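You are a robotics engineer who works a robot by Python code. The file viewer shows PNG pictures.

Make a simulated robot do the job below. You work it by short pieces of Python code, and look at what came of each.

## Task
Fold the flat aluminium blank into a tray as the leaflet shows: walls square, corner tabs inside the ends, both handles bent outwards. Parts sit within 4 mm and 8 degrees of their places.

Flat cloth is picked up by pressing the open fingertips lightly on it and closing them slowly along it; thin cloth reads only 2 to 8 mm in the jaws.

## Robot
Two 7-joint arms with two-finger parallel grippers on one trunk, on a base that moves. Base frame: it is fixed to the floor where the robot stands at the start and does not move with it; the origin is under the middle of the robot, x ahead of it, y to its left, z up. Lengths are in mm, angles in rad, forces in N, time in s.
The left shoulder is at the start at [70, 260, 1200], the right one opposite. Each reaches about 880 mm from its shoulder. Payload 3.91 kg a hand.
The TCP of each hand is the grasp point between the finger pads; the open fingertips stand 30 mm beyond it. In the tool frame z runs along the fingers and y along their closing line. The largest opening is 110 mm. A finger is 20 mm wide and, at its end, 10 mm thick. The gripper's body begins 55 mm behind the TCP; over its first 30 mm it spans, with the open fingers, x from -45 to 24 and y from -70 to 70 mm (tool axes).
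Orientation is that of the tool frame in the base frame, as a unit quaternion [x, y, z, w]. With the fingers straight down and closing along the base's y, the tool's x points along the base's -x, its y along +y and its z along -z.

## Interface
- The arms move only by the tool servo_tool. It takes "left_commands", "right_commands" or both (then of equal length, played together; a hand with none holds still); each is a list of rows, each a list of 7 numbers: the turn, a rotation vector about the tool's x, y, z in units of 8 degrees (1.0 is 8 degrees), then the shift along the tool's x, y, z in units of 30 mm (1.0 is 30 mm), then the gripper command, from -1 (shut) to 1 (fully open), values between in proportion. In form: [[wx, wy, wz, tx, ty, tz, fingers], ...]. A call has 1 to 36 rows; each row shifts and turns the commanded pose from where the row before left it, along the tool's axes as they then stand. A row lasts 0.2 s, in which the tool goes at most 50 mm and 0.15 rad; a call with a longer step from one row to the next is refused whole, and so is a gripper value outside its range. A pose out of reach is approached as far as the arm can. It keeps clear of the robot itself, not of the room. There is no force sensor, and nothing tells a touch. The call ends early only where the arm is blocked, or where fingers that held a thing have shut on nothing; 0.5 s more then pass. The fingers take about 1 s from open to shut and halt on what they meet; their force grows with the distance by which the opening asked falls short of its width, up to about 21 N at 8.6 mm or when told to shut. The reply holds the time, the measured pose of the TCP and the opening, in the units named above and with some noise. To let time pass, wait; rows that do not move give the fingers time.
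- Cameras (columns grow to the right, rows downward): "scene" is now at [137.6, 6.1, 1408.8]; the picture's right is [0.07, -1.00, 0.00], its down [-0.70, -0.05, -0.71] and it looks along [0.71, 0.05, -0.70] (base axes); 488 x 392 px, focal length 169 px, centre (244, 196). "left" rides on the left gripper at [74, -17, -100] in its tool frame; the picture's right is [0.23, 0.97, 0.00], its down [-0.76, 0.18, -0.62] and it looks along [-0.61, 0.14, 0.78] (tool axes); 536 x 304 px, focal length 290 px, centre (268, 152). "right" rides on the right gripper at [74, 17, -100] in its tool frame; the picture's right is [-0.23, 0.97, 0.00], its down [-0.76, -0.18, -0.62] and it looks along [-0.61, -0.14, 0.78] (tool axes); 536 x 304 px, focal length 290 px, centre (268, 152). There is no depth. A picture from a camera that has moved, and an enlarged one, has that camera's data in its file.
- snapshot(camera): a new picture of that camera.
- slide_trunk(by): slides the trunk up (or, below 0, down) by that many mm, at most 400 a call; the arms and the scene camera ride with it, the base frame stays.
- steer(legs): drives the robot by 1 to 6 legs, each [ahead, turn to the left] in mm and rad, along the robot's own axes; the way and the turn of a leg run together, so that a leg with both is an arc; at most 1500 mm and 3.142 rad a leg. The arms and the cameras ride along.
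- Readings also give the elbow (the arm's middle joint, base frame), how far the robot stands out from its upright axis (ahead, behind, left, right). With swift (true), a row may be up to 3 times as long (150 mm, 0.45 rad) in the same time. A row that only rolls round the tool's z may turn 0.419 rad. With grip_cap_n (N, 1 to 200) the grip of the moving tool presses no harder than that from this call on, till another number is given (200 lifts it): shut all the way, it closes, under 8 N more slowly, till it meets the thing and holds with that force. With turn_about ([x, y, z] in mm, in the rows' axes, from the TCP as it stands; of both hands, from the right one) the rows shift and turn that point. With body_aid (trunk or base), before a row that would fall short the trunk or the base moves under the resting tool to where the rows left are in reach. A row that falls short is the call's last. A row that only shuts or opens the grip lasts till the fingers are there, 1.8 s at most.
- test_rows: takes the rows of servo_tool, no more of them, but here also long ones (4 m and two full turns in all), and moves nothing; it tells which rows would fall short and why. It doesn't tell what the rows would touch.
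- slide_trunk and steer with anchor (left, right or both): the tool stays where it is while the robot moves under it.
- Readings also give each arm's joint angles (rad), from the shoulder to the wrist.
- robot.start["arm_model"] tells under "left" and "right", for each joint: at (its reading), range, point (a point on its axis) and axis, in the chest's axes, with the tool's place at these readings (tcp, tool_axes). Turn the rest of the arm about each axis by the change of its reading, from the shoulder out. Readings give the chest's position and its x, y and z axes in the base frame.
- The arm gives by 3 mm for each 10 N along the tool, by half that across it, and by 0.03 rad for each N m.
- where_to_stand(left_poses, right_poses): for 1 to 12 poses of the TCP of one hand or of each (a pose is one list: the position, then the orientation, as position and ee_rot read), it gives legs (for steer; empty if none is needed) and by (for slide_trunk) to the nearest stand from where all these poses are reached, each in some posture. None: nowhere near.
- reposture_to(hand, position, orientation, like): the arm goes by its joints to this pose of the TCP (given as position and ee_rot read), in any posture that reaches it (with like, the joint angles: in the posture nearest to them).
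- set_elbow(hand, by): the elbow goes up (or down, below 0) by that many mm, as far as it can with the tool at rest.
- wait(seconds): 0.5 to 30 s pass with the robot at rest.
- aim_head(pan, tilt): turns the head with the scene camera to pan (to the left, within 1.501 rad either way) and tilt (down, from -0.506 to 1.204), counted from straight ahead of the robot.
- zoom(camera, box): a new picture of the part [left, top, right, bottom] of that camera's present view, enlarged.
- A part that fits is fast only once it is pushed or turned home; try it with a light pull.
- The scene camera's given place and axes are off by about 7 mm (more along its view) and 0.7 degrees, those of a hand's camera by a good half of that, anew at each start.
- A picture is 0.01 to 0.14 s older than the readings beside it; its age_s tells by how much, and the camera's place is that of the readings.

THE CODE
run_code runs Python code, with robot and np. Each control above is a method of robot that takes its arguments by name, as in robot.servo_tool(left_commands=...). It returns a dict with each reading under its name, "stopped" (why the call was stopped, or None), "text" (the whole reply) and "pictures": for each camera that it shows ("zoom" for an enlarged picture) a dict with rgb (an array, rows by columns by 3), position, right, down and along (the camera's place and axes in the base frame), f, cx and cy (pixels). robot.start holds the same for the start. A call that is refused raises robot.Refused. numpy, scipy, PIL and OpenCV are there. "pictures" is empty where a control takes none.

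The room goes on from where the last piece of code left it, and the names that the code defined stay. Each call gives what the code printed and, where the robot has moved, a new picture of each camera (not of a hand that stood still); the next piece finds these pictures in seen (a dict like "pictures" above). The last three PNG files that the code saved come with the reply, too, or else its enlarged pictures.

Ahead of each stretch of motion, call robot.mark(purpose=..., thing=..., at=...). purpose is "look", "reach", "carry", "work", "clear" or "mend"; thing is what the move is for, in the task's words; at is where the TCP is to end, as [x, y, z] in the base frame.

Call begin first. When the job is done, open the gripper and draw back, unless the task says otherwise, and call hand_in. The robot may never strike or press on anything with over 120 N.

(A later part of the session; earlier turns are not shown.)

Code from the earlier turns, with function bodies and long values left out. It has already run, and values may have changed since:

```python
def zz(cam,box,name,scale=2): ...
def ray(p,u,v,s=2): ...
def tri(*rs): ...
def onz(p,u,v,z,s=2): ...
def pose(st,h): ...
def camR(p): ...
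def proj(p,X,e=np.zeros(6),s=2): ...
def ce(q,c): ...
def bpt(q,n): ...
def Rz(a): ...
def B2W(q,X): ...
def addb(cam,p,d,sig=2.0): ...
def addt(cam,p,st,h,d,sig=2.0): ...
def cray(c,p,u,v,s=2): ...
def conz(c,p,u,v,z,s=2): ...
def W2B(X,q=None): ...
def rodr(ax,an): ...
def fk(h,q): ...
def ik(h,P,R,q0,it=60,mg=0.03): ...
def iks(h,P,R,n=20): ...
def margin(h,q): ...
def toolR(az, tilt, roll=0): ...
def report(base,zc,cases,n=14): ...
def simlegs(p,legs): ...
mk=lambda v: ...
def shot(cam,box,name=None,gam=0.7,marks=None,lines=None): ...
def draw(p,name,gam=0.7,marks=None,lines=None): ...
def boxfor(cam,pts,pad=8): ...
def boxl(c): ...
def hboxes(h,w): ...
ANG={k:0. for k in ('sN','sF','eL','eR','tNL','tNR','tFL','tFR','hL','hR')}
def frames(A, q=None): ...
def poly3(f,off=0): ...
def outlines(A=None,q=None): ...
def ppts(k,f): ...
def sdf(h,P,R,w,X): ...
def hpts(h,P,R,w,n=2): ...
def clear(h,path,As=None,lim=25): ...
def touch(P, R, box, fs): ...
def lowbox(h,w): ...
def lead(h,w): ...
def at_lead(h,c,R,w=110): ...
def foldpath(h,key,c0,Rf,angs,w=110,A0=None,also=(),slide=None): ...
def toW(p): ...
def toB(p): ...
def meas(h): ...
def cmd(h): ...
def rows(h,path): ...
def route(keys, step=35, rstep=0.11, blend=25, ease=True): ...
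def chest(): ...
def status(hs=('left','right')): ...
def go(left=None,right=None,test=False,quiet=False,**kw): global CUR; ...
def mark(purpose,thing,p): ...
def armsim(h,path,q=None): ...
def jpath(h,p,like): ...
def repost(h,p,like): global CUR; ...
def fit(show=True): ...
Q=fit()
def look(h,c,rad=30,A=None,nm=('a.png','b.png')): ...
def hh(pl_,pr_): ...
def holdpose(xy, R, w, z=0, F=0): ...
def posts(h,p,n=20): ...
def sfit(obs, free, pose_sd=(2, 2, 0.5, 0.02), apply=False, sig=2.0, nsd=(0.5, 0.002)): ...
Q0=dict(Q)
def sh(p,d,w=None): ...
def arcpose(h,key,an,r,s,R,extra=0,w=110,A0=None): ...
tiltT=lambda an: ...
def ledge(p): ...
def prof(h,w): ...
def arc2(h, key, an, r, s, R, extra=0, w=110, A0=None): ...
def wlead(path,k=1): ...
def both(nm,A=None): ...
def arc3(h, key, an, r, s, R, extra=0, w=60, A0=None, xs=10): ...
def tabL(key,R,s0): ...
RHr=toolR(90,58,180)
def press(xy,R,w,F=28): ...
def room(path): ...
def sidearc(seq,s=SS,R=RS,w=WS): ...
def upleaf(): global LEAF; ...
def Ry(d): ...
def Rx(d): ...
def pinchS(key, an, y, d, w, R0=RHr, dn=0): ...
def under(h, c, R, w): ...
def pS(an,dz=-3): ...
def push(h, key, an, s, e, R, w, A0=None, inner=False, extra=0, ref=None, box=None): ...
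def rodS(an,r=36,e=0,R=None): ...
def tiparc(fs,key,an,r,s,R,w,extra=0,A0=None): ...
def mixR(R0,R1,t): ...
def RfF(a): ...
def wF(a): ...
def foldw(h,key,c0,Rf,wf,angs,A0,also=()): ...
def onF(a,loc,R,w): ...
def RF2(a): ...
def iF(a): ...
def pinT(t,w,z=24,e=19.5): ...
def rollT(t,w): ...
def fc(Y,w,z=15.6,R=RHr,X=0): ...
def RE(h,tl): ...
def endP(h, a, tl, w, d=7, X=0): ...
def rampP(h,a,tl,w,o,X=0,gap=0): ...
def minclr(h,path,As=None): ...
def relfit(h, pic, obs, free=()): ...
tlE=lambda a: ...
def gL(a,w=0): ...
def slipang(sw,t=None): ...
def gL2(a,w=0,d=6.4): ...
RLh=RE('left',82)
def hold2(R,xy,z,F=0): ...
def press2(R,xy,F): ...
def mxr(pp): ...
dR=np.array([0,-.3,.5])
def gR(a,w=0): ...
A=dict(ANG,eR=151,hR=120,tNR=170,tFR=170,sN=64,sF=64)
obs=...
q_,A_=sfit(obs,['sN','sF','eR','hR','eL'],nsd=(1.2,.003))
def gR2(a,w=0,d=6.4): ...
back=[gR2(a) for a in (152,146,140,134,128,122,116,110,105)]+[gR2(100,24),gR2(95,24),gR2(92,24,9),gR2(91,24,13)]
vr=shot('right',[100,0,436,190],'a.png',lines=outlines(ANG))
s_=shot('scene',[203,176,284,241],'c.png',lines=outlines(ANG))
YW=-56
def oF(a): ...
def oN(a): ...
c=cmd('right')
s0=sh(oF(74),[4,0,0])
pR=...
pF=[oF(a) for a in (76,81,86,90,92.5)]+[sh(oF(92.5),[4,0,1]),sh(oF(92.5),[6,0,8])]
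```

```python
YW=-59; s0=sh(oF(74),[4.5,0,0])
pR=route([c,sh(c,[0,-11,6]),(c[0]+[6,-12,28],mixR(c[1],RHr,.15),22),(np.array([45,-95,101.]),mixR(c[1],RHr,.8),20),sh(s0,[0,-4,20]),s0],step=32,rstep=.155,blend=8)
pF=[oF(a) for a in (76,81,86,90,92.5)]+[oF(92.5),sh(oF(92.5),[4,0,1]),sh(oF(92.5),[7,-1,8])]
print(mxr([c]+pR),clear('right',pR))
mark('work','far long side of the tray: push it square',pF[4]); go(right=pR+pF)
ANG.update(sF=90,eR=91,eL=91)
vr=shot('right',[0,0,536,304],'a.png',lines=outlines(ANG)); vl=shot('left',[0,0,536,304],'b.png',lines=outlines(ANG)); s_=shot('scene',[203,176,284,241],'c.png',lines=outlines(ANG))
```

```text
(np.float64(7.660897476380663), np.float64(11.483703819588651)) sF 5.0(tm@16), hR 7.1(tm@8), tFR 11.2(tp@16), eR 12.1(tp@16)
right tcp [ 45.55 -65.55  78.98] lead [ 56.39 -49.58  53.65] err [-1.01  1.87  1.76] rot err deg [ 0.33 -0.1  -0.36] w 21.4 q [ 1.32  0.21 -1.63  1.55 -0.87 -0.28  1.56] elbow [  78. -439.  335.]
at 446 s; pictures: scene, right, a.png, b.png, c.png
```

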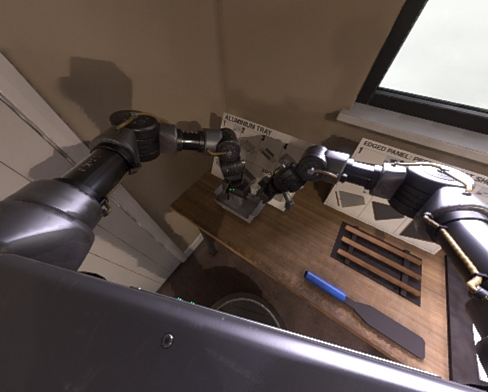

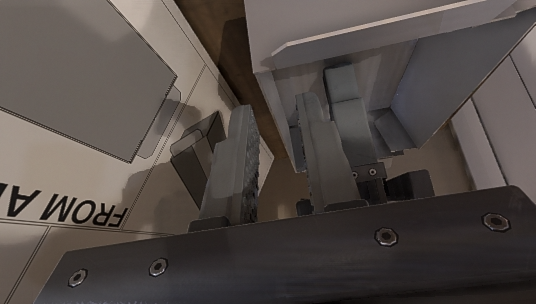

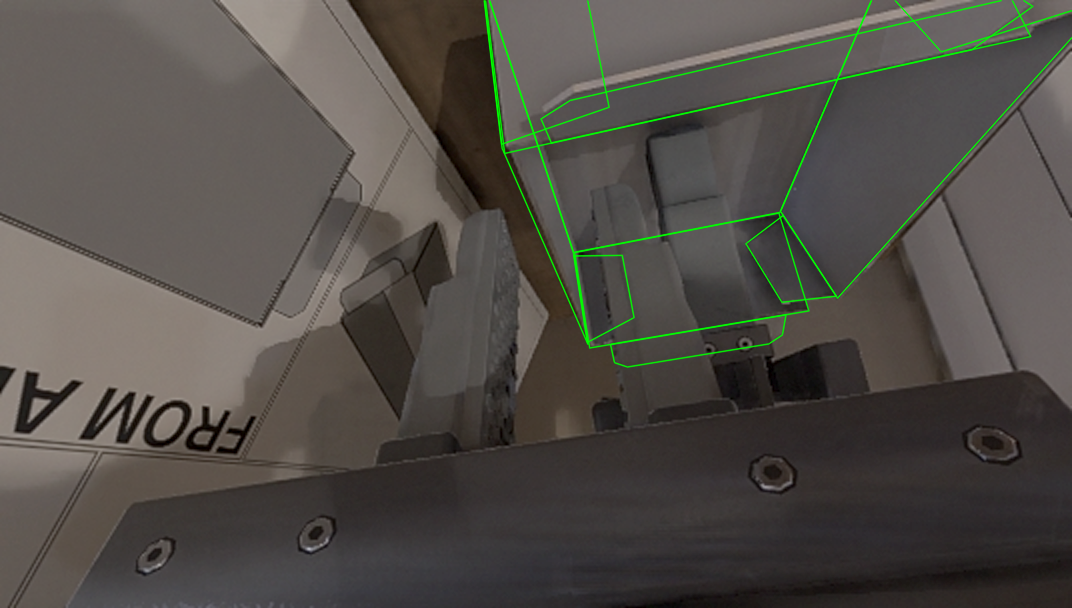

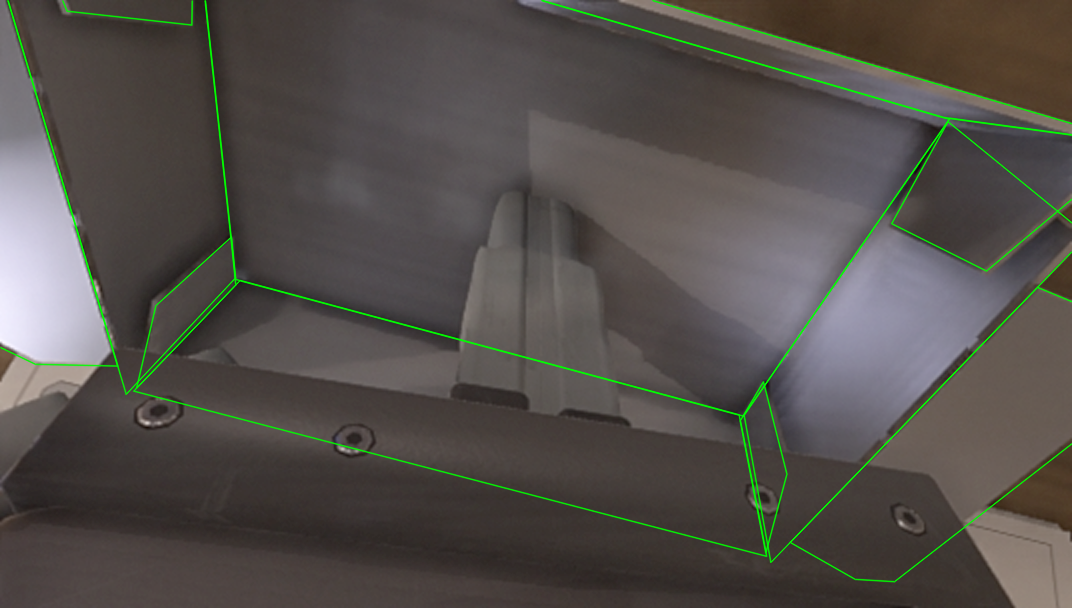

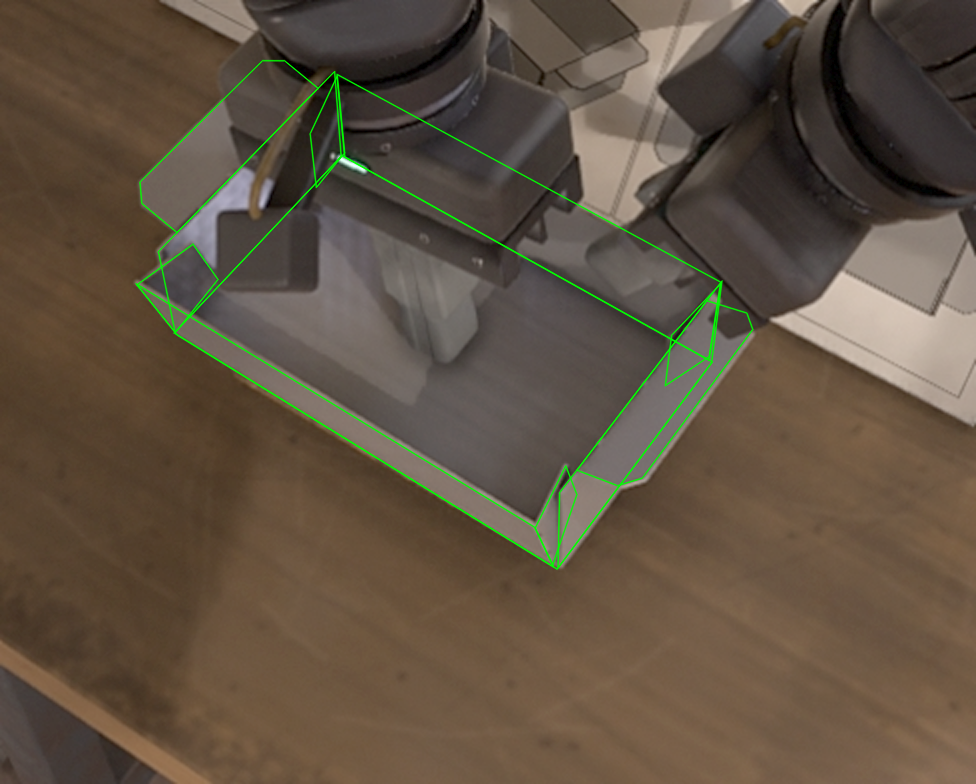

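```python
vz=shot('right',[220,40,320,110],'b.png',gam=.55)
c=cmd('right'); s1=sh(oN(75),[-5,0,0])
pR=route([c,sh(c,[-1,-3,13]),sh(c,[-30,-6,15]),sh(s1,[12,-7,23]),sh(s1,[0,-4,19]),s1],step=36,blend=6)
pN=[oN(a) for a in (77,82,87,90.5,92.5)]+[oN(92.5),sh(oN(92.5),[-4,0,1]),sh(oN(92.5),[-7,-1,8])]
print(len(pR),clear('right',pR),hh([meas('left')],pR+pN))
dense=route([c]+pR,step=4,blend=0,ease=False); print(clear('right',dense))
```

```text
7 sN 5.5(tp@6), sF 9.9(tm@0), tNR 11.4(tm@6), eR 13.3(tm@6), hR 13.3(tm@6), tFR 22.4(tm@1) (np.float64(14.4), 'L:rail', 'R:tp', 0)
sN 5.1(tp@29), sF 5.3(tm@0), tNR 11.4(tm@33), eR 13.3(tm@33), hR 13.3(tm@33), tFR 19.7(tp@0)
at 446 s; pictures: b.png
```

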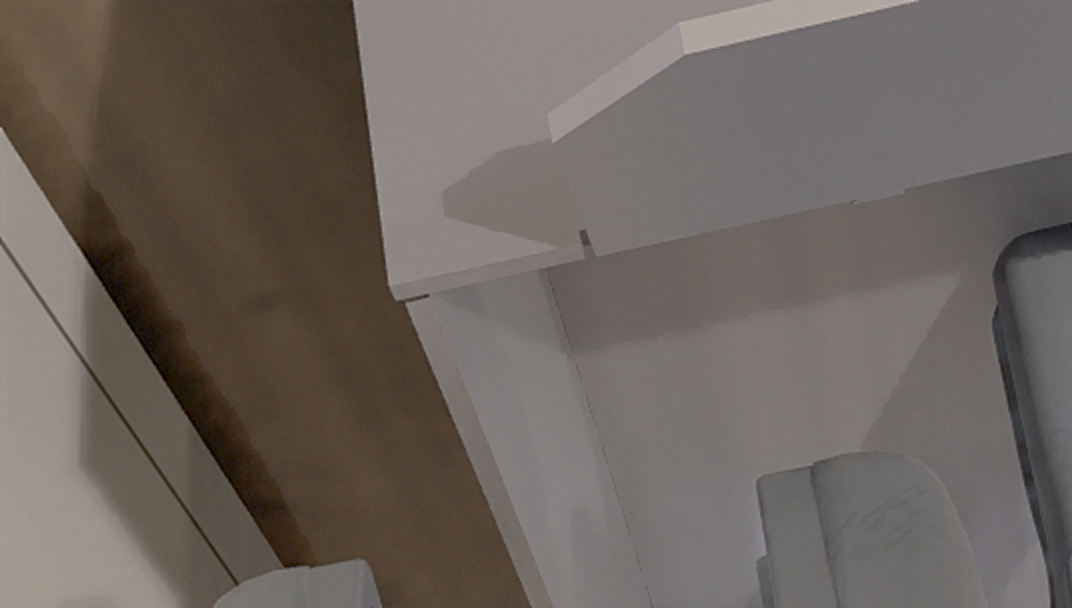

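```python
pR=route([c,sh(c,[-1,-3,14]),sh(c,[-30,-6,17]),sh(s1,[12,-7,25]),sh(s1,[-1,-4,21]),s1],step=26,blend=6)
pN=[oN(a) for a in (77,82,87,91,93)]+[oN(93),sh(oN(93),[-4,0,1]),sh(oN(93),[-7,-1,8])]
mark('work','near long side of the tray: push it square',pN[4]); go(right=pR+pN)
ANG.update(sF=91,sN=90,eR=91,eL=91)
vr=shot('right',[0,0,536,304],'a.png',lines=outlines(ANG)); vl=shot('left',[0,0,536,304],'b.png',lines=outlines(ANG)); vz=shot('right',[240,20,360,100],'c.png',gam=.55)
```

```text
right tcp [-47.47 -66.42  77.08] lead [-36.62 -50.45  51.75] err [-1.24  0.99 -0.13] rot err deg [ 0.33 -0.1  -0.36] w 21.4 q [ 1.28  0.15 -1.64  1.78 -0.95 -0.5   1.78] elbow [  67. -418.  318.]
at 450 s; pictures: scene, right, a.png, b.png, c.png
```

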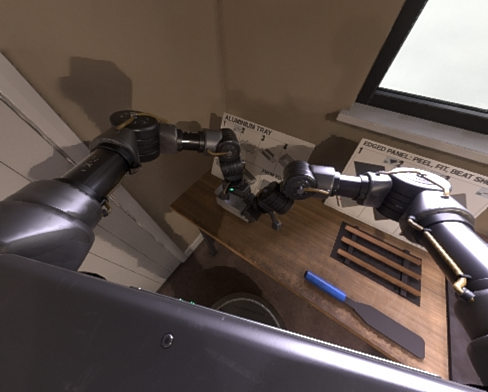

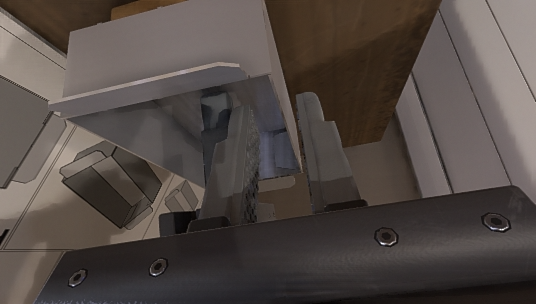

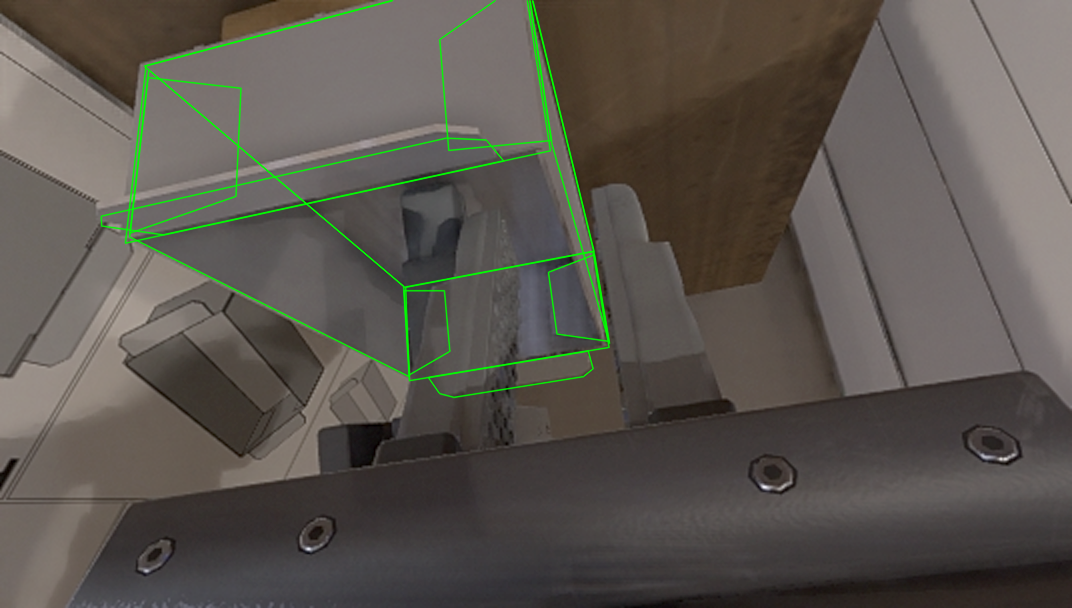

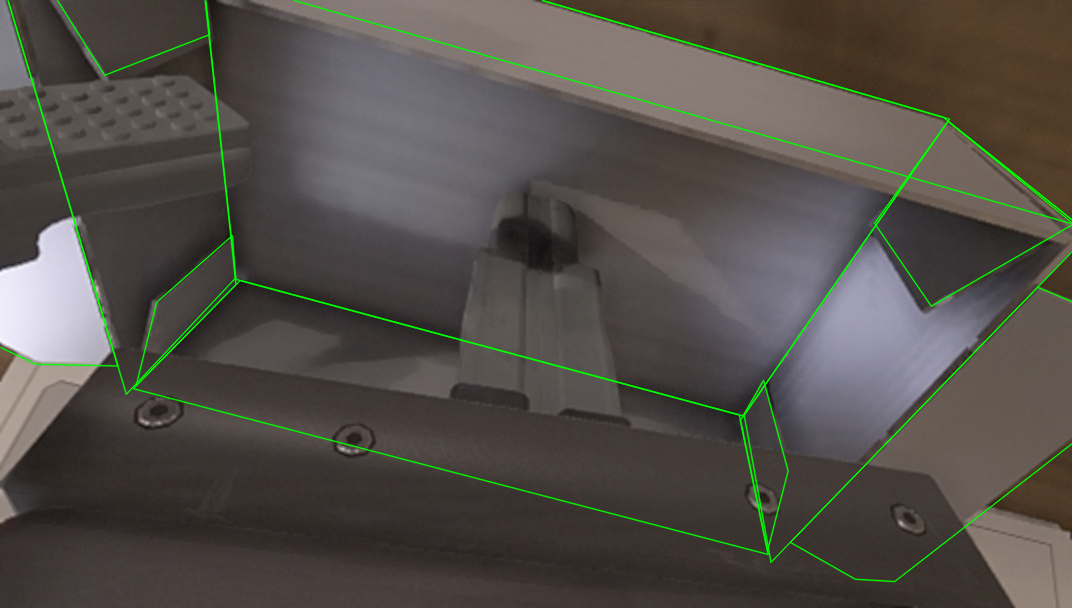

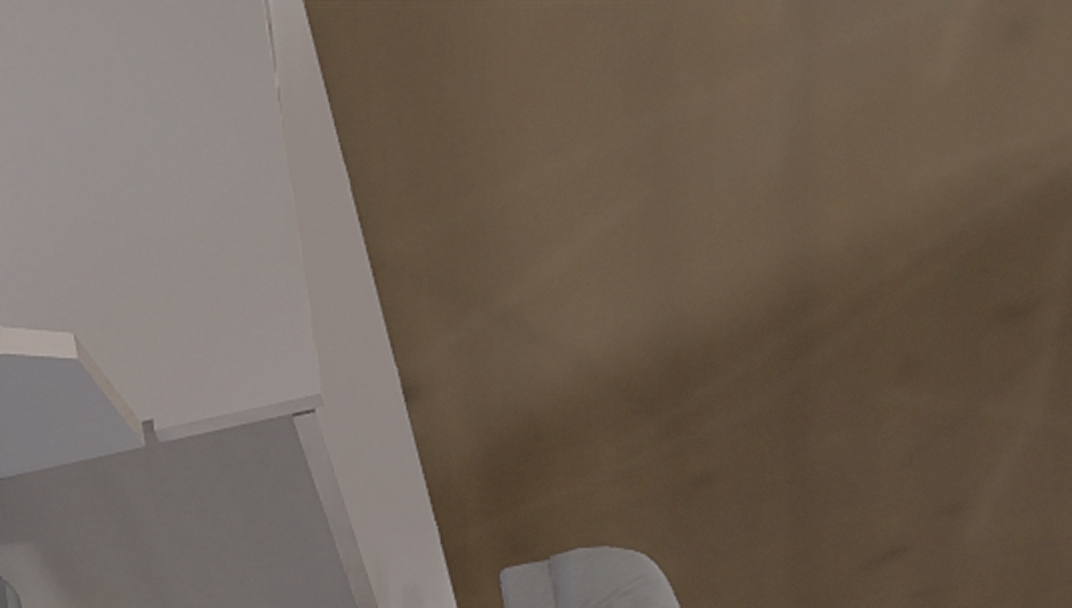

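```python
ANG.update(sN=91,sF=91,eR=90.6,eL=90.6,hR=73)
VL=toolR(-90,90,180); VR=toolR(90,90,180)
def vp(h,Yface,ztip,w,X=0):
    # vertical hand; Yface: |Y| of the fingers' outer side
    sy=1 if h=='left' else -1
    return (np.array([X,sy*(Yface-10),ztip+30.]),VL if h=='left' else VR,w)
l0=hold2(RLh,(1,7),-2); tL=vp('left',71,28,44,X=.8); tR=vp('right',71,28,44,X=1)
pL=[l0]+route([l0,sh(l0,[0,4,14]),(np.array([1,40,56.]),mixR(RLh,VL,.55),10),tL],step=30,rstep=.155,blend=10)
c=cmd('right')
pR=route([c,sh(c,[1,-1,13]),(np.array([-22,-69,92.]),mixR(RHr,VR,.45),26),(np.array([0,-62,88.]),VR,44),tR],step=16,rstep=.07,blend=6)
pR2=[c]*max(0,len(pL)-len(pR))+pR
print(len(pL),len(pR),mxr(pL),mxr([c]+pR)); print('L',clear('left',pL[1:]),'\nR',clear('right',pR),hh(pL,pR2)); room(pL); go(left=pL,right=pR2,test=True)
```

```text
16 16 (np.float64(8.056433844026754), np.float64(10.442430863411566)) (np.float64(3.4259505523066225), np.float64(9.313553833954428))
L tFL 6.9(tp@14), tNL 7.4(tm@14), fl 7.9(tp@0), sF 12.8(fp@14), eL 12.9(tp@14), hL 12.9(tp@14), sN 14.2(fm@14) 
R sN 6.8(tp@0), tNR 7.0(tp@13), tFR 7.0(tm@13), eR 12.1(tp@12), hR 12.1(tp@12), sF 12.6(fm@15) (np.float64(14.6), 'L:wr', 'R:mot', 11)
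max Y elbow,wrist [184.87  57.06] knob centre dist 329 last q [ 1.63  0.33 -2.11  1.54 -1.05  0.07  0.84] [-167.  181.  438.]
16 rows: every row is in reach
at 450 s; pictures: scene
```

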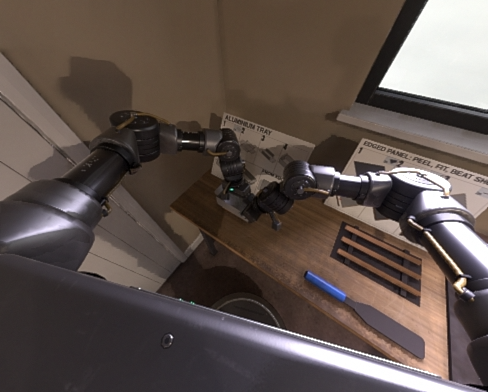

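```python
VL=toolR(-90,85,180); VR=toolR(90,85,180)
def vp(h,Yface,w,X=0,z=41):
    sy=1 if h=='left' else -1; R=VL if h=='left' else VR
    return (np.array([X,sy*Yface,z])-R@[10,0,18.],R,w)
tL=vp('left',72,44,X=.8); tR=vp('right',72,44,X=1)
pL=[l0]+route([l0,sh(l0,[0,4,14]),(np.array([1,42,56.]),mixR(RLh,VL,.55),10),tL],step=30,rstep=.155,blend=10)
pR=route([c,sh(c,[1,-1,13]),(np.array([-22,-70,92.]),mixR(RHr,VR,.45),26),sh(tR,[0,-2,30]),tR],step=16,rstep=.065,blend=6)
pR2=[c]*max(0,len(pL)-len(pR))+pR
print(len(pL),len(pR),mxr(pL),mxr([c]+pR)); print('L',clear('left',pL[1:]),'\nR',clear('right',pR),hh(pL,pR2))
if min(minclr('left',pL[1:]),minclr('right',pR))>4 and hh(pL,pR2)[0]>12:
    mark('reach','all four corner tabs, from inside the tray',tR); go(left=pL,right=pR2)
    vr=shot('right',[60,0,476,236],'a.png',lines=outlines(ANG)); vl=shot('left',[60,0,476,236],'b.png',lines=outlines(ANG)); s_=shot('scene',[203,176,284,241],'c.png',lines=outlines(ANG))
```

```text
16 15 (np.float64(8.010123336164085), np.float64(10.421356366434065)) (np.float64(3.1920076025368593), np.float64(9.501819223202773))
L tFL 6.0(tp@14), tNL 6.4(tm@14), fl 7.9(tp@0), eL 11.0(fp@12), hL 11.0(fp@12), sF 13.3(fp@14), sN 14.7(fm@14) 
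R tNR 6.4(tp@14), tFR 6.4(tm@14), sN 6.8(tp@0), eR 11.0(tp@14), hR 11.0(tp@14), sF 13.2(fm@14) (np.float64(17.5), 'L:rail', 'R:fm', 0)
left tcp [ 0.5  63.94 58.98] lead [22.59 61.41 29.  ] err [-0.3   0.33 -0.82] rot err deg [ 0.28  0.21 -0.16] w 44.4 q [ 1.63  0.38 -2.1   1.55 -1.01  0.12  0.8 ] elbow [-174.  196.  433.]
right tcp [  1.15 -63.73  61.18] lead [ 22.26 -60.94  31.29] err [ 0.15 -0.12  1.38] rot err deg [0.28 0.06 0.09] w 42.3 q [ 1.46 -0.15 -1.8   1.28 -1.25 -0.06  1.8 ] elbow [  29. -314.  383.]
at 454 s; pictures: scene, right, left, a.png, b.png, c.png
```

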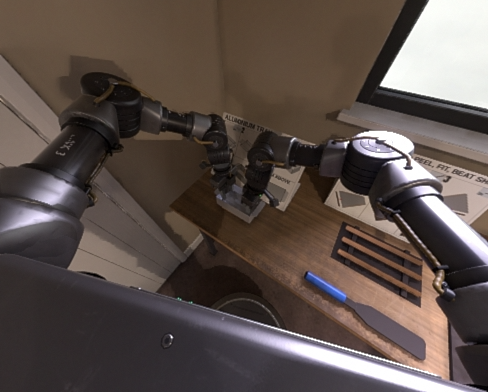

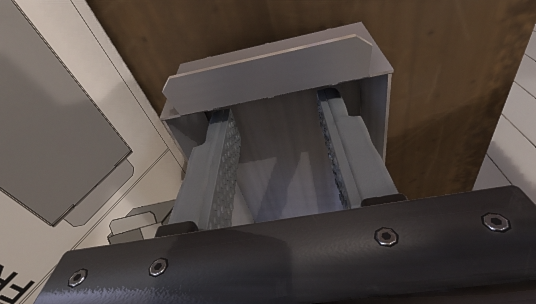

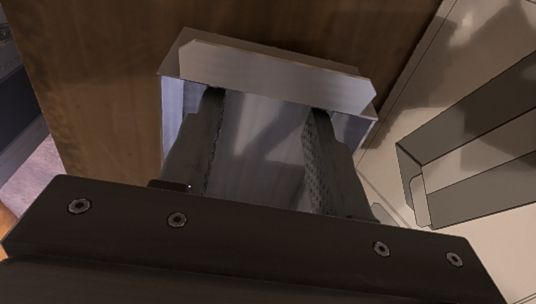

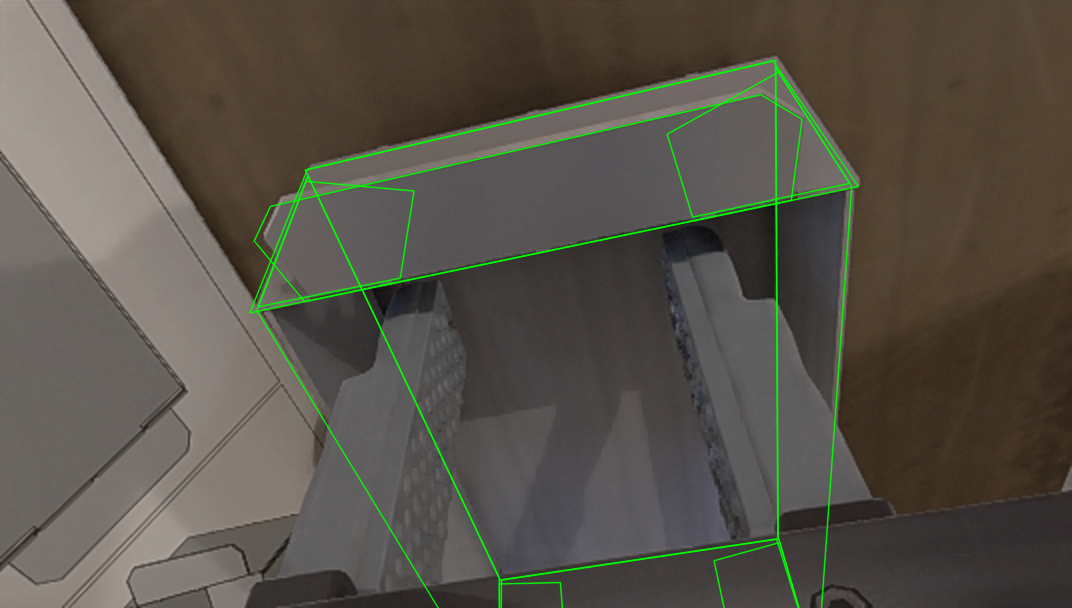

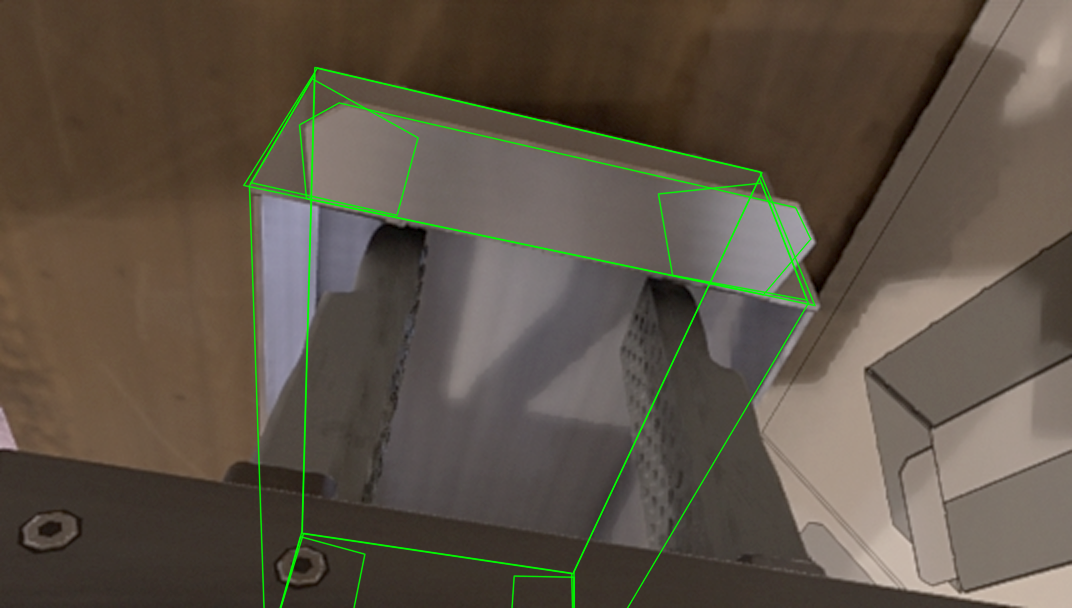

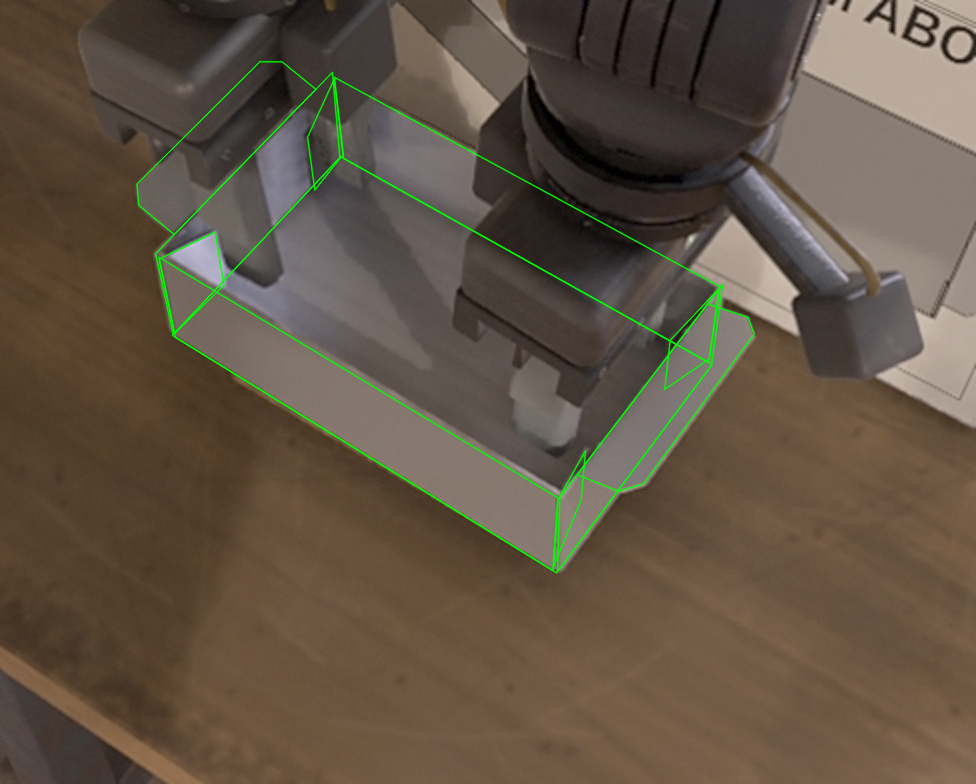

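```python
ys=(75.5,78.5,81,82.8,83.8)
pL=[vp('left',y,44,X=1.2) for y in ys]; pR=[vp('right',y,44,X=.5) for y in ys]
mark('work','all four corner tabs: press them against the ends',pR[-1]); go(left=pL,right=pR)
A=dict(ANG,tNL=88,tFL=88,tNR=88,tFR=88,eL=89.5,eR=89.5)
vr=shot('right',[60,0,476,236],'a.png',lines=outlines(A)); vl=shot('left',[60,0,476,236],'b.png',lines=outlines(A)); s_=shot('scene',[208,180,272,231],'c.png')
```

```text
left tcp [ 0.43 75.   59.58] lead [22.17 72.47 29.61] err [-0.77 -0.4  -0.22] rot err deg [ 0.28  0.21 -0.16] w 43.7 q [ 1.64  0.4  -2.1   1.54 -1.01  0.14  0.77] elbow [-182.  205.  436.]
right tcp [  1.29 -73.68  60.78] lead [ 22.4  -70.89  30.89] err [0.79 1.73 0.98] rot err deg [0.28 0.06 0.09] w 42.3 q [ 1.46 -0.12 -1.79  1.33 -1.25 -0.08  1.82] elbow [  36. -323.  381.]
at 456 s; pictures: scene, right, left, a.png, b.png, c.png
```

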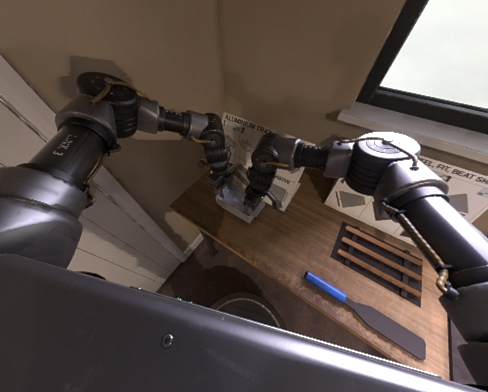

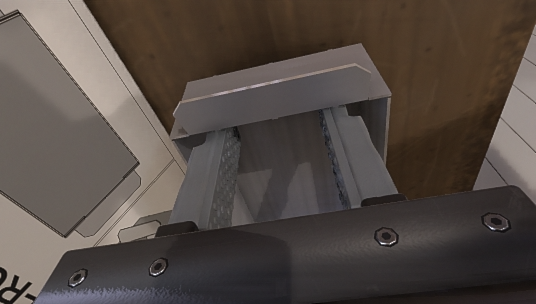

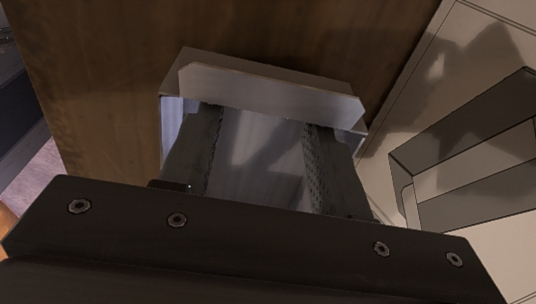

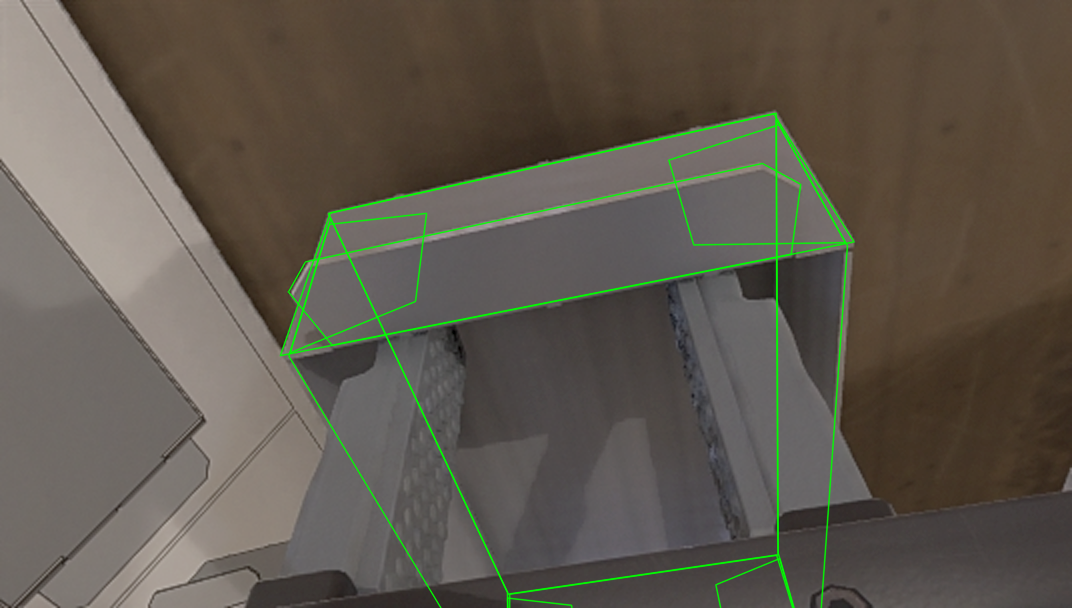

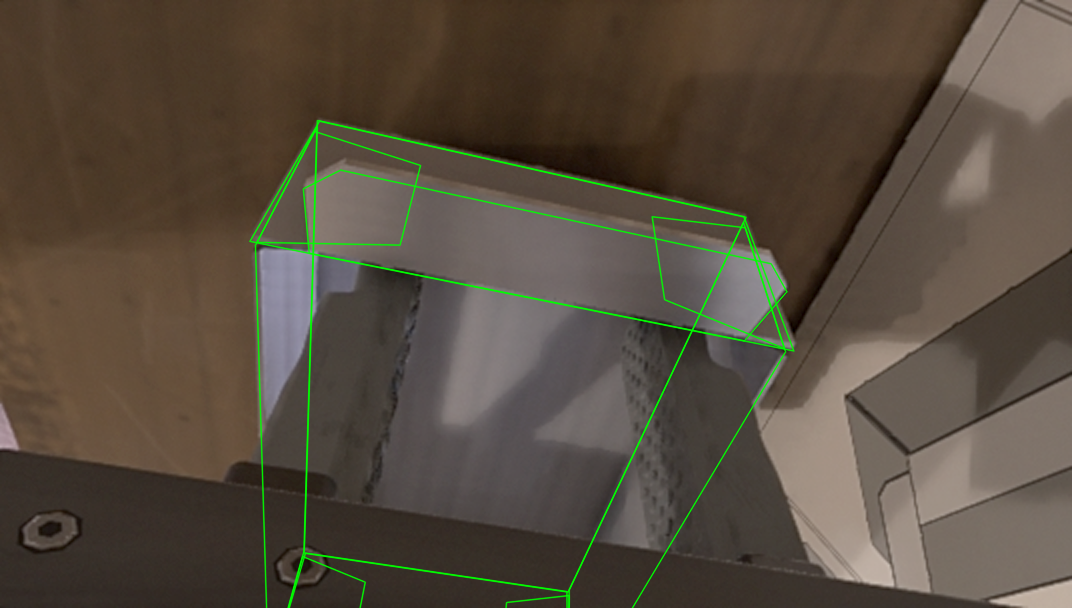

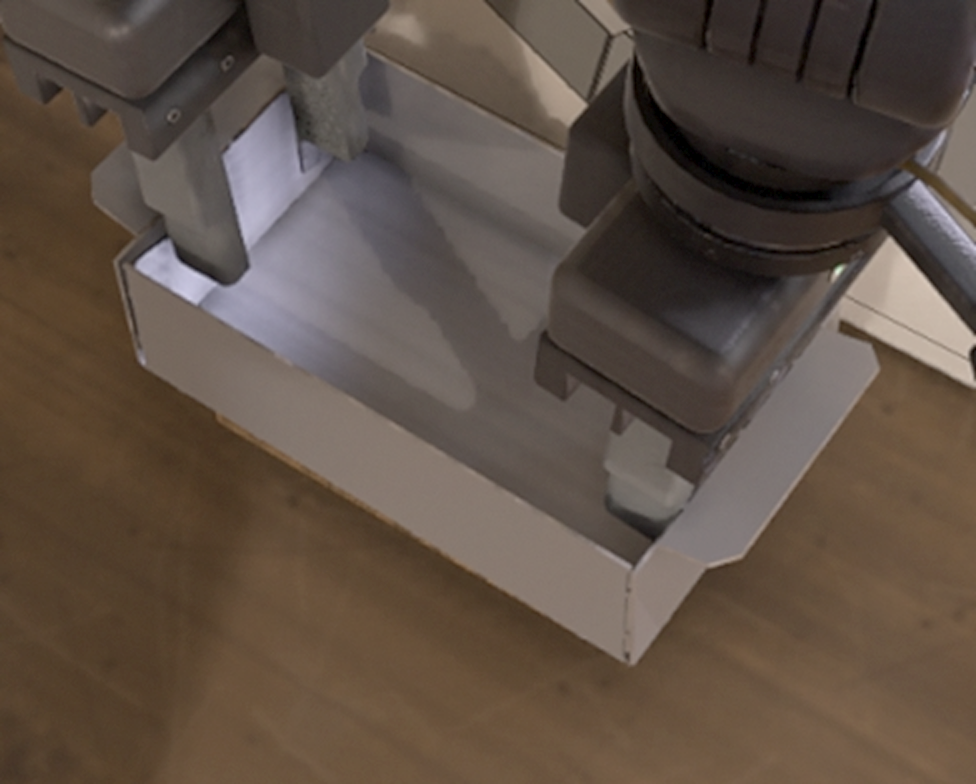

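```python
def hp_(h,Y,z,w=44):
    sy=1 if h=='left' else -1; return fc(sy*Y,w,z=z,R=VL if h=='left' else VR,X=1.2 if h=='left' else .3)
PP={}
for h in ('left','right'):
    c=cmd(h); sy=1 if h=='left' else -1; c1=sh(c,[0,-1.,0]) if h=='right' else c
    PP[h]=[c1,c1,sh(c1,[0,-sy*2.5,0]),sh(c1,[0,-sy*5.5,4])]
    PP[h]+=route([PP[h][-1],hp_(h,60,62),hp_(h,72,70),hp_(h,97,68),hp_(h,99.5,63)],step=20,blend=5)
    print(h,len(PP[h]),clear(h,route([PP[h][2]]+PP[h][3:],step=3,blend=0,ease=False),[A]*200))
ANG.update(tNL=90,tFL=90,tNR=90,tFR=90,eL=89.5,eR=90)
mark('reach','both handles',PP['right'][-1]); go(**PP)
vr=shot('right',[60,0,476,236],'a.png',lines=outlines(ANG)); vl=shot('left',[60,0,476,236],'b.png',lines=outlines(ANG)); s_=shot('scene',[208,180,272,231],'c.png')
```

```text
left 10 tFL 4.1(tp@0), tNL 4.2(tm@0), eL 4.7(tp@0), hL 4.7(tp@0), sF 14.5(fp@0), sN 16.3(fm@0)
right 10 tFR 3.1(tm@0), tNR 3.2(tp@0), eR 3.7(tp@0), hR 3.7(tp@0), sF 15.0(fm@0), sN 15.8(fp@0)
left tcp [  2.2  112.85  92.98] lead [ 24.04 110.33  63.  ] err [1.   0.78 0.97] rot err deg [ 0.28  0.21 -0.16] w 43.9 q [ 1.71  0.45 -2.13  1.52 -1.03  0.21  0.71] elbow [-197.  217.  465.]
right tcp [   0.53 -110.71   92.78] lead [  21.65 -107.92   62.89] err [0.23 1.36 0.77] rot err deg [0.28 0.06 0.09] w 42.3 q [ 1.59 -0.03 -1.87  1.57 -1.18 -0.01  1.97] elbow [  58. -353.  427.]
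at 458 s; pictures: scene, right, left, a.png, b.png, c.png
```

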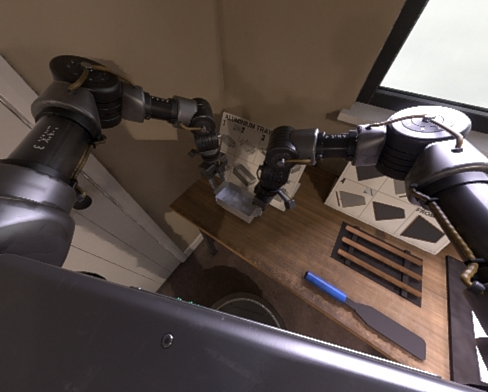

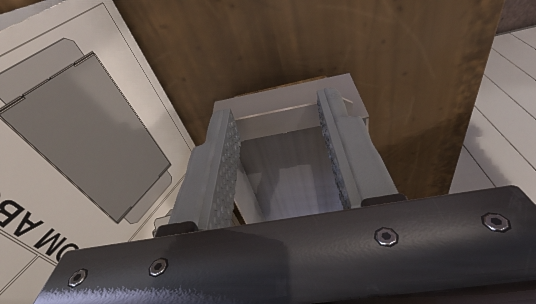

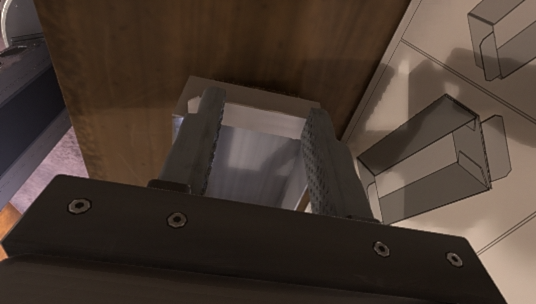

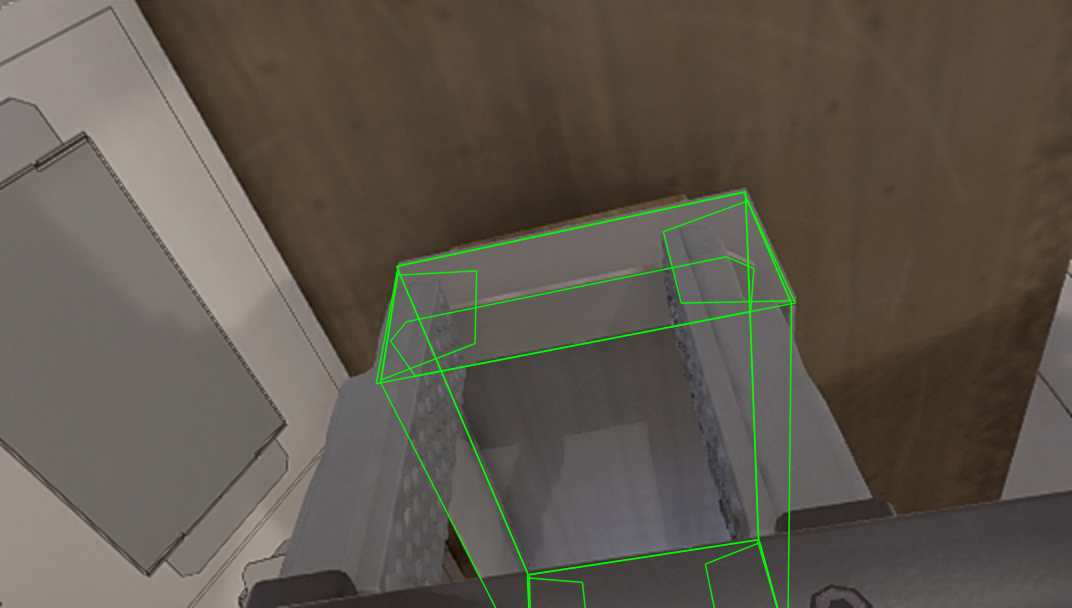

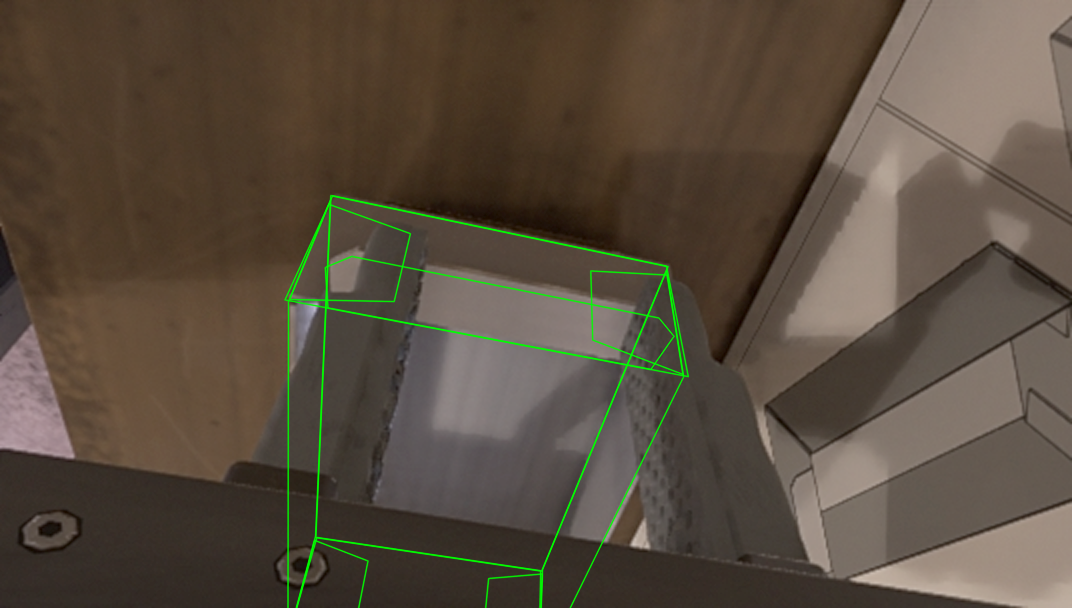

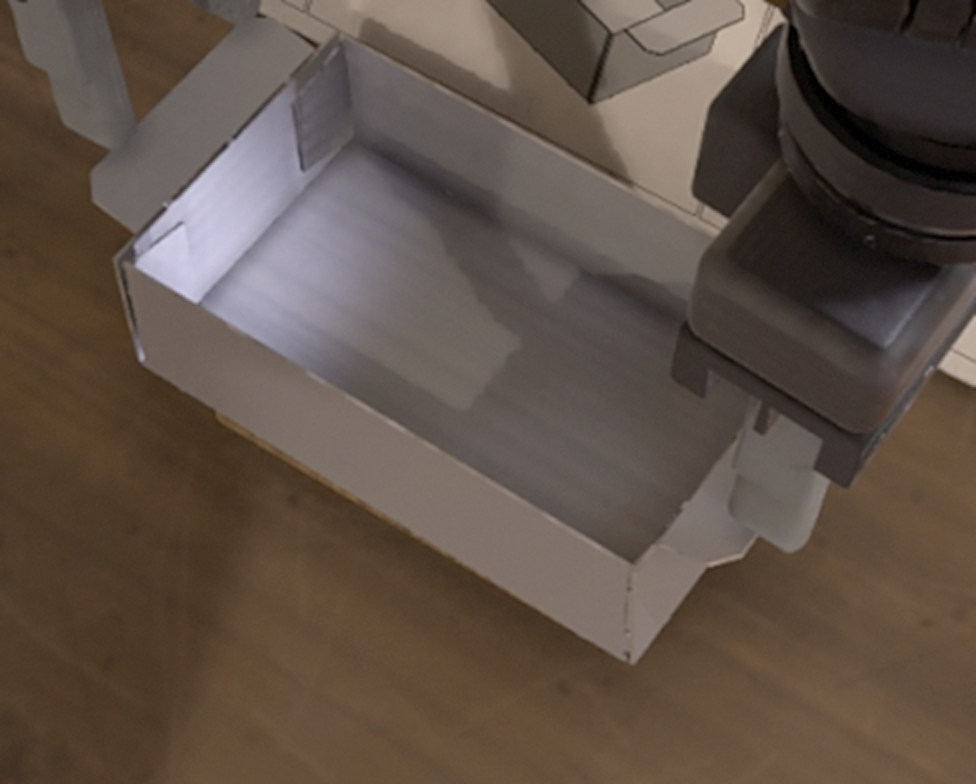

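```python
def hd(h,th,k=.6,e=16.,dy=0):
    t=np.radians(th); F=k*max(0,(.05+.2*(th-80)/70))/(e/1000); n=np.array([-np.cos(t),np.sin(t)])
    P=np.array([84.4+e*np.sin(t),50.4+e*np.cos(t)])+.5*n-F*n*[.16,.3]
    return hp_(h,P[0]+dy+(.8 if h=='right' else 0),P[1]-(.6 if h=='right' else 0))
ths=(90,99,108,117,125,133,140,146)
PP={h:[hp_(h,100,59),hp_(h,100.5,55)]+[hd(h,t) for t in ths] for h in ('left','right')}
mark('work','both handles: bend outward past level',PP['right'][-1]); go(**PP)
A=dict(ANG,hL=143,hR=143,eL=90.5,eR=90.5)
vr=shot('right',[100,0,436,190],'a.png',lines=outlines(A)); vl=shot('left',[100,0,436,190],'b.png',lines=outlines(A)); s_=shot('scene',[208,180,272,231],'c.png',lines=outlines(A))
```

```text
left tcp [  1.45 106.32  66.48] lead [ 23.49 103.94  36.68] err [0.25 1.17 1.55] rot err deg [ 0.31 -0.26  0.19] w 43.8 q [ 1.66  0.44 -2.13  1.5  -1.    0.17  0.7 ] elbow [-189.  213.  444.]
right tcp [  -1.04 -106.67   67.78] lead [  20.04 -104.03   37.85] err [-1.34 -0.71  3.45] rot err deg [0.02 0.13 0.02] w 42.3 q [ 1.54 -0.05 -1.9   1.51 -1.16 -0.04  1.93] elbow [  55. -346.  407.]
at 461 s; pictures: scene, right, left, a.png, b.png, c.png
```

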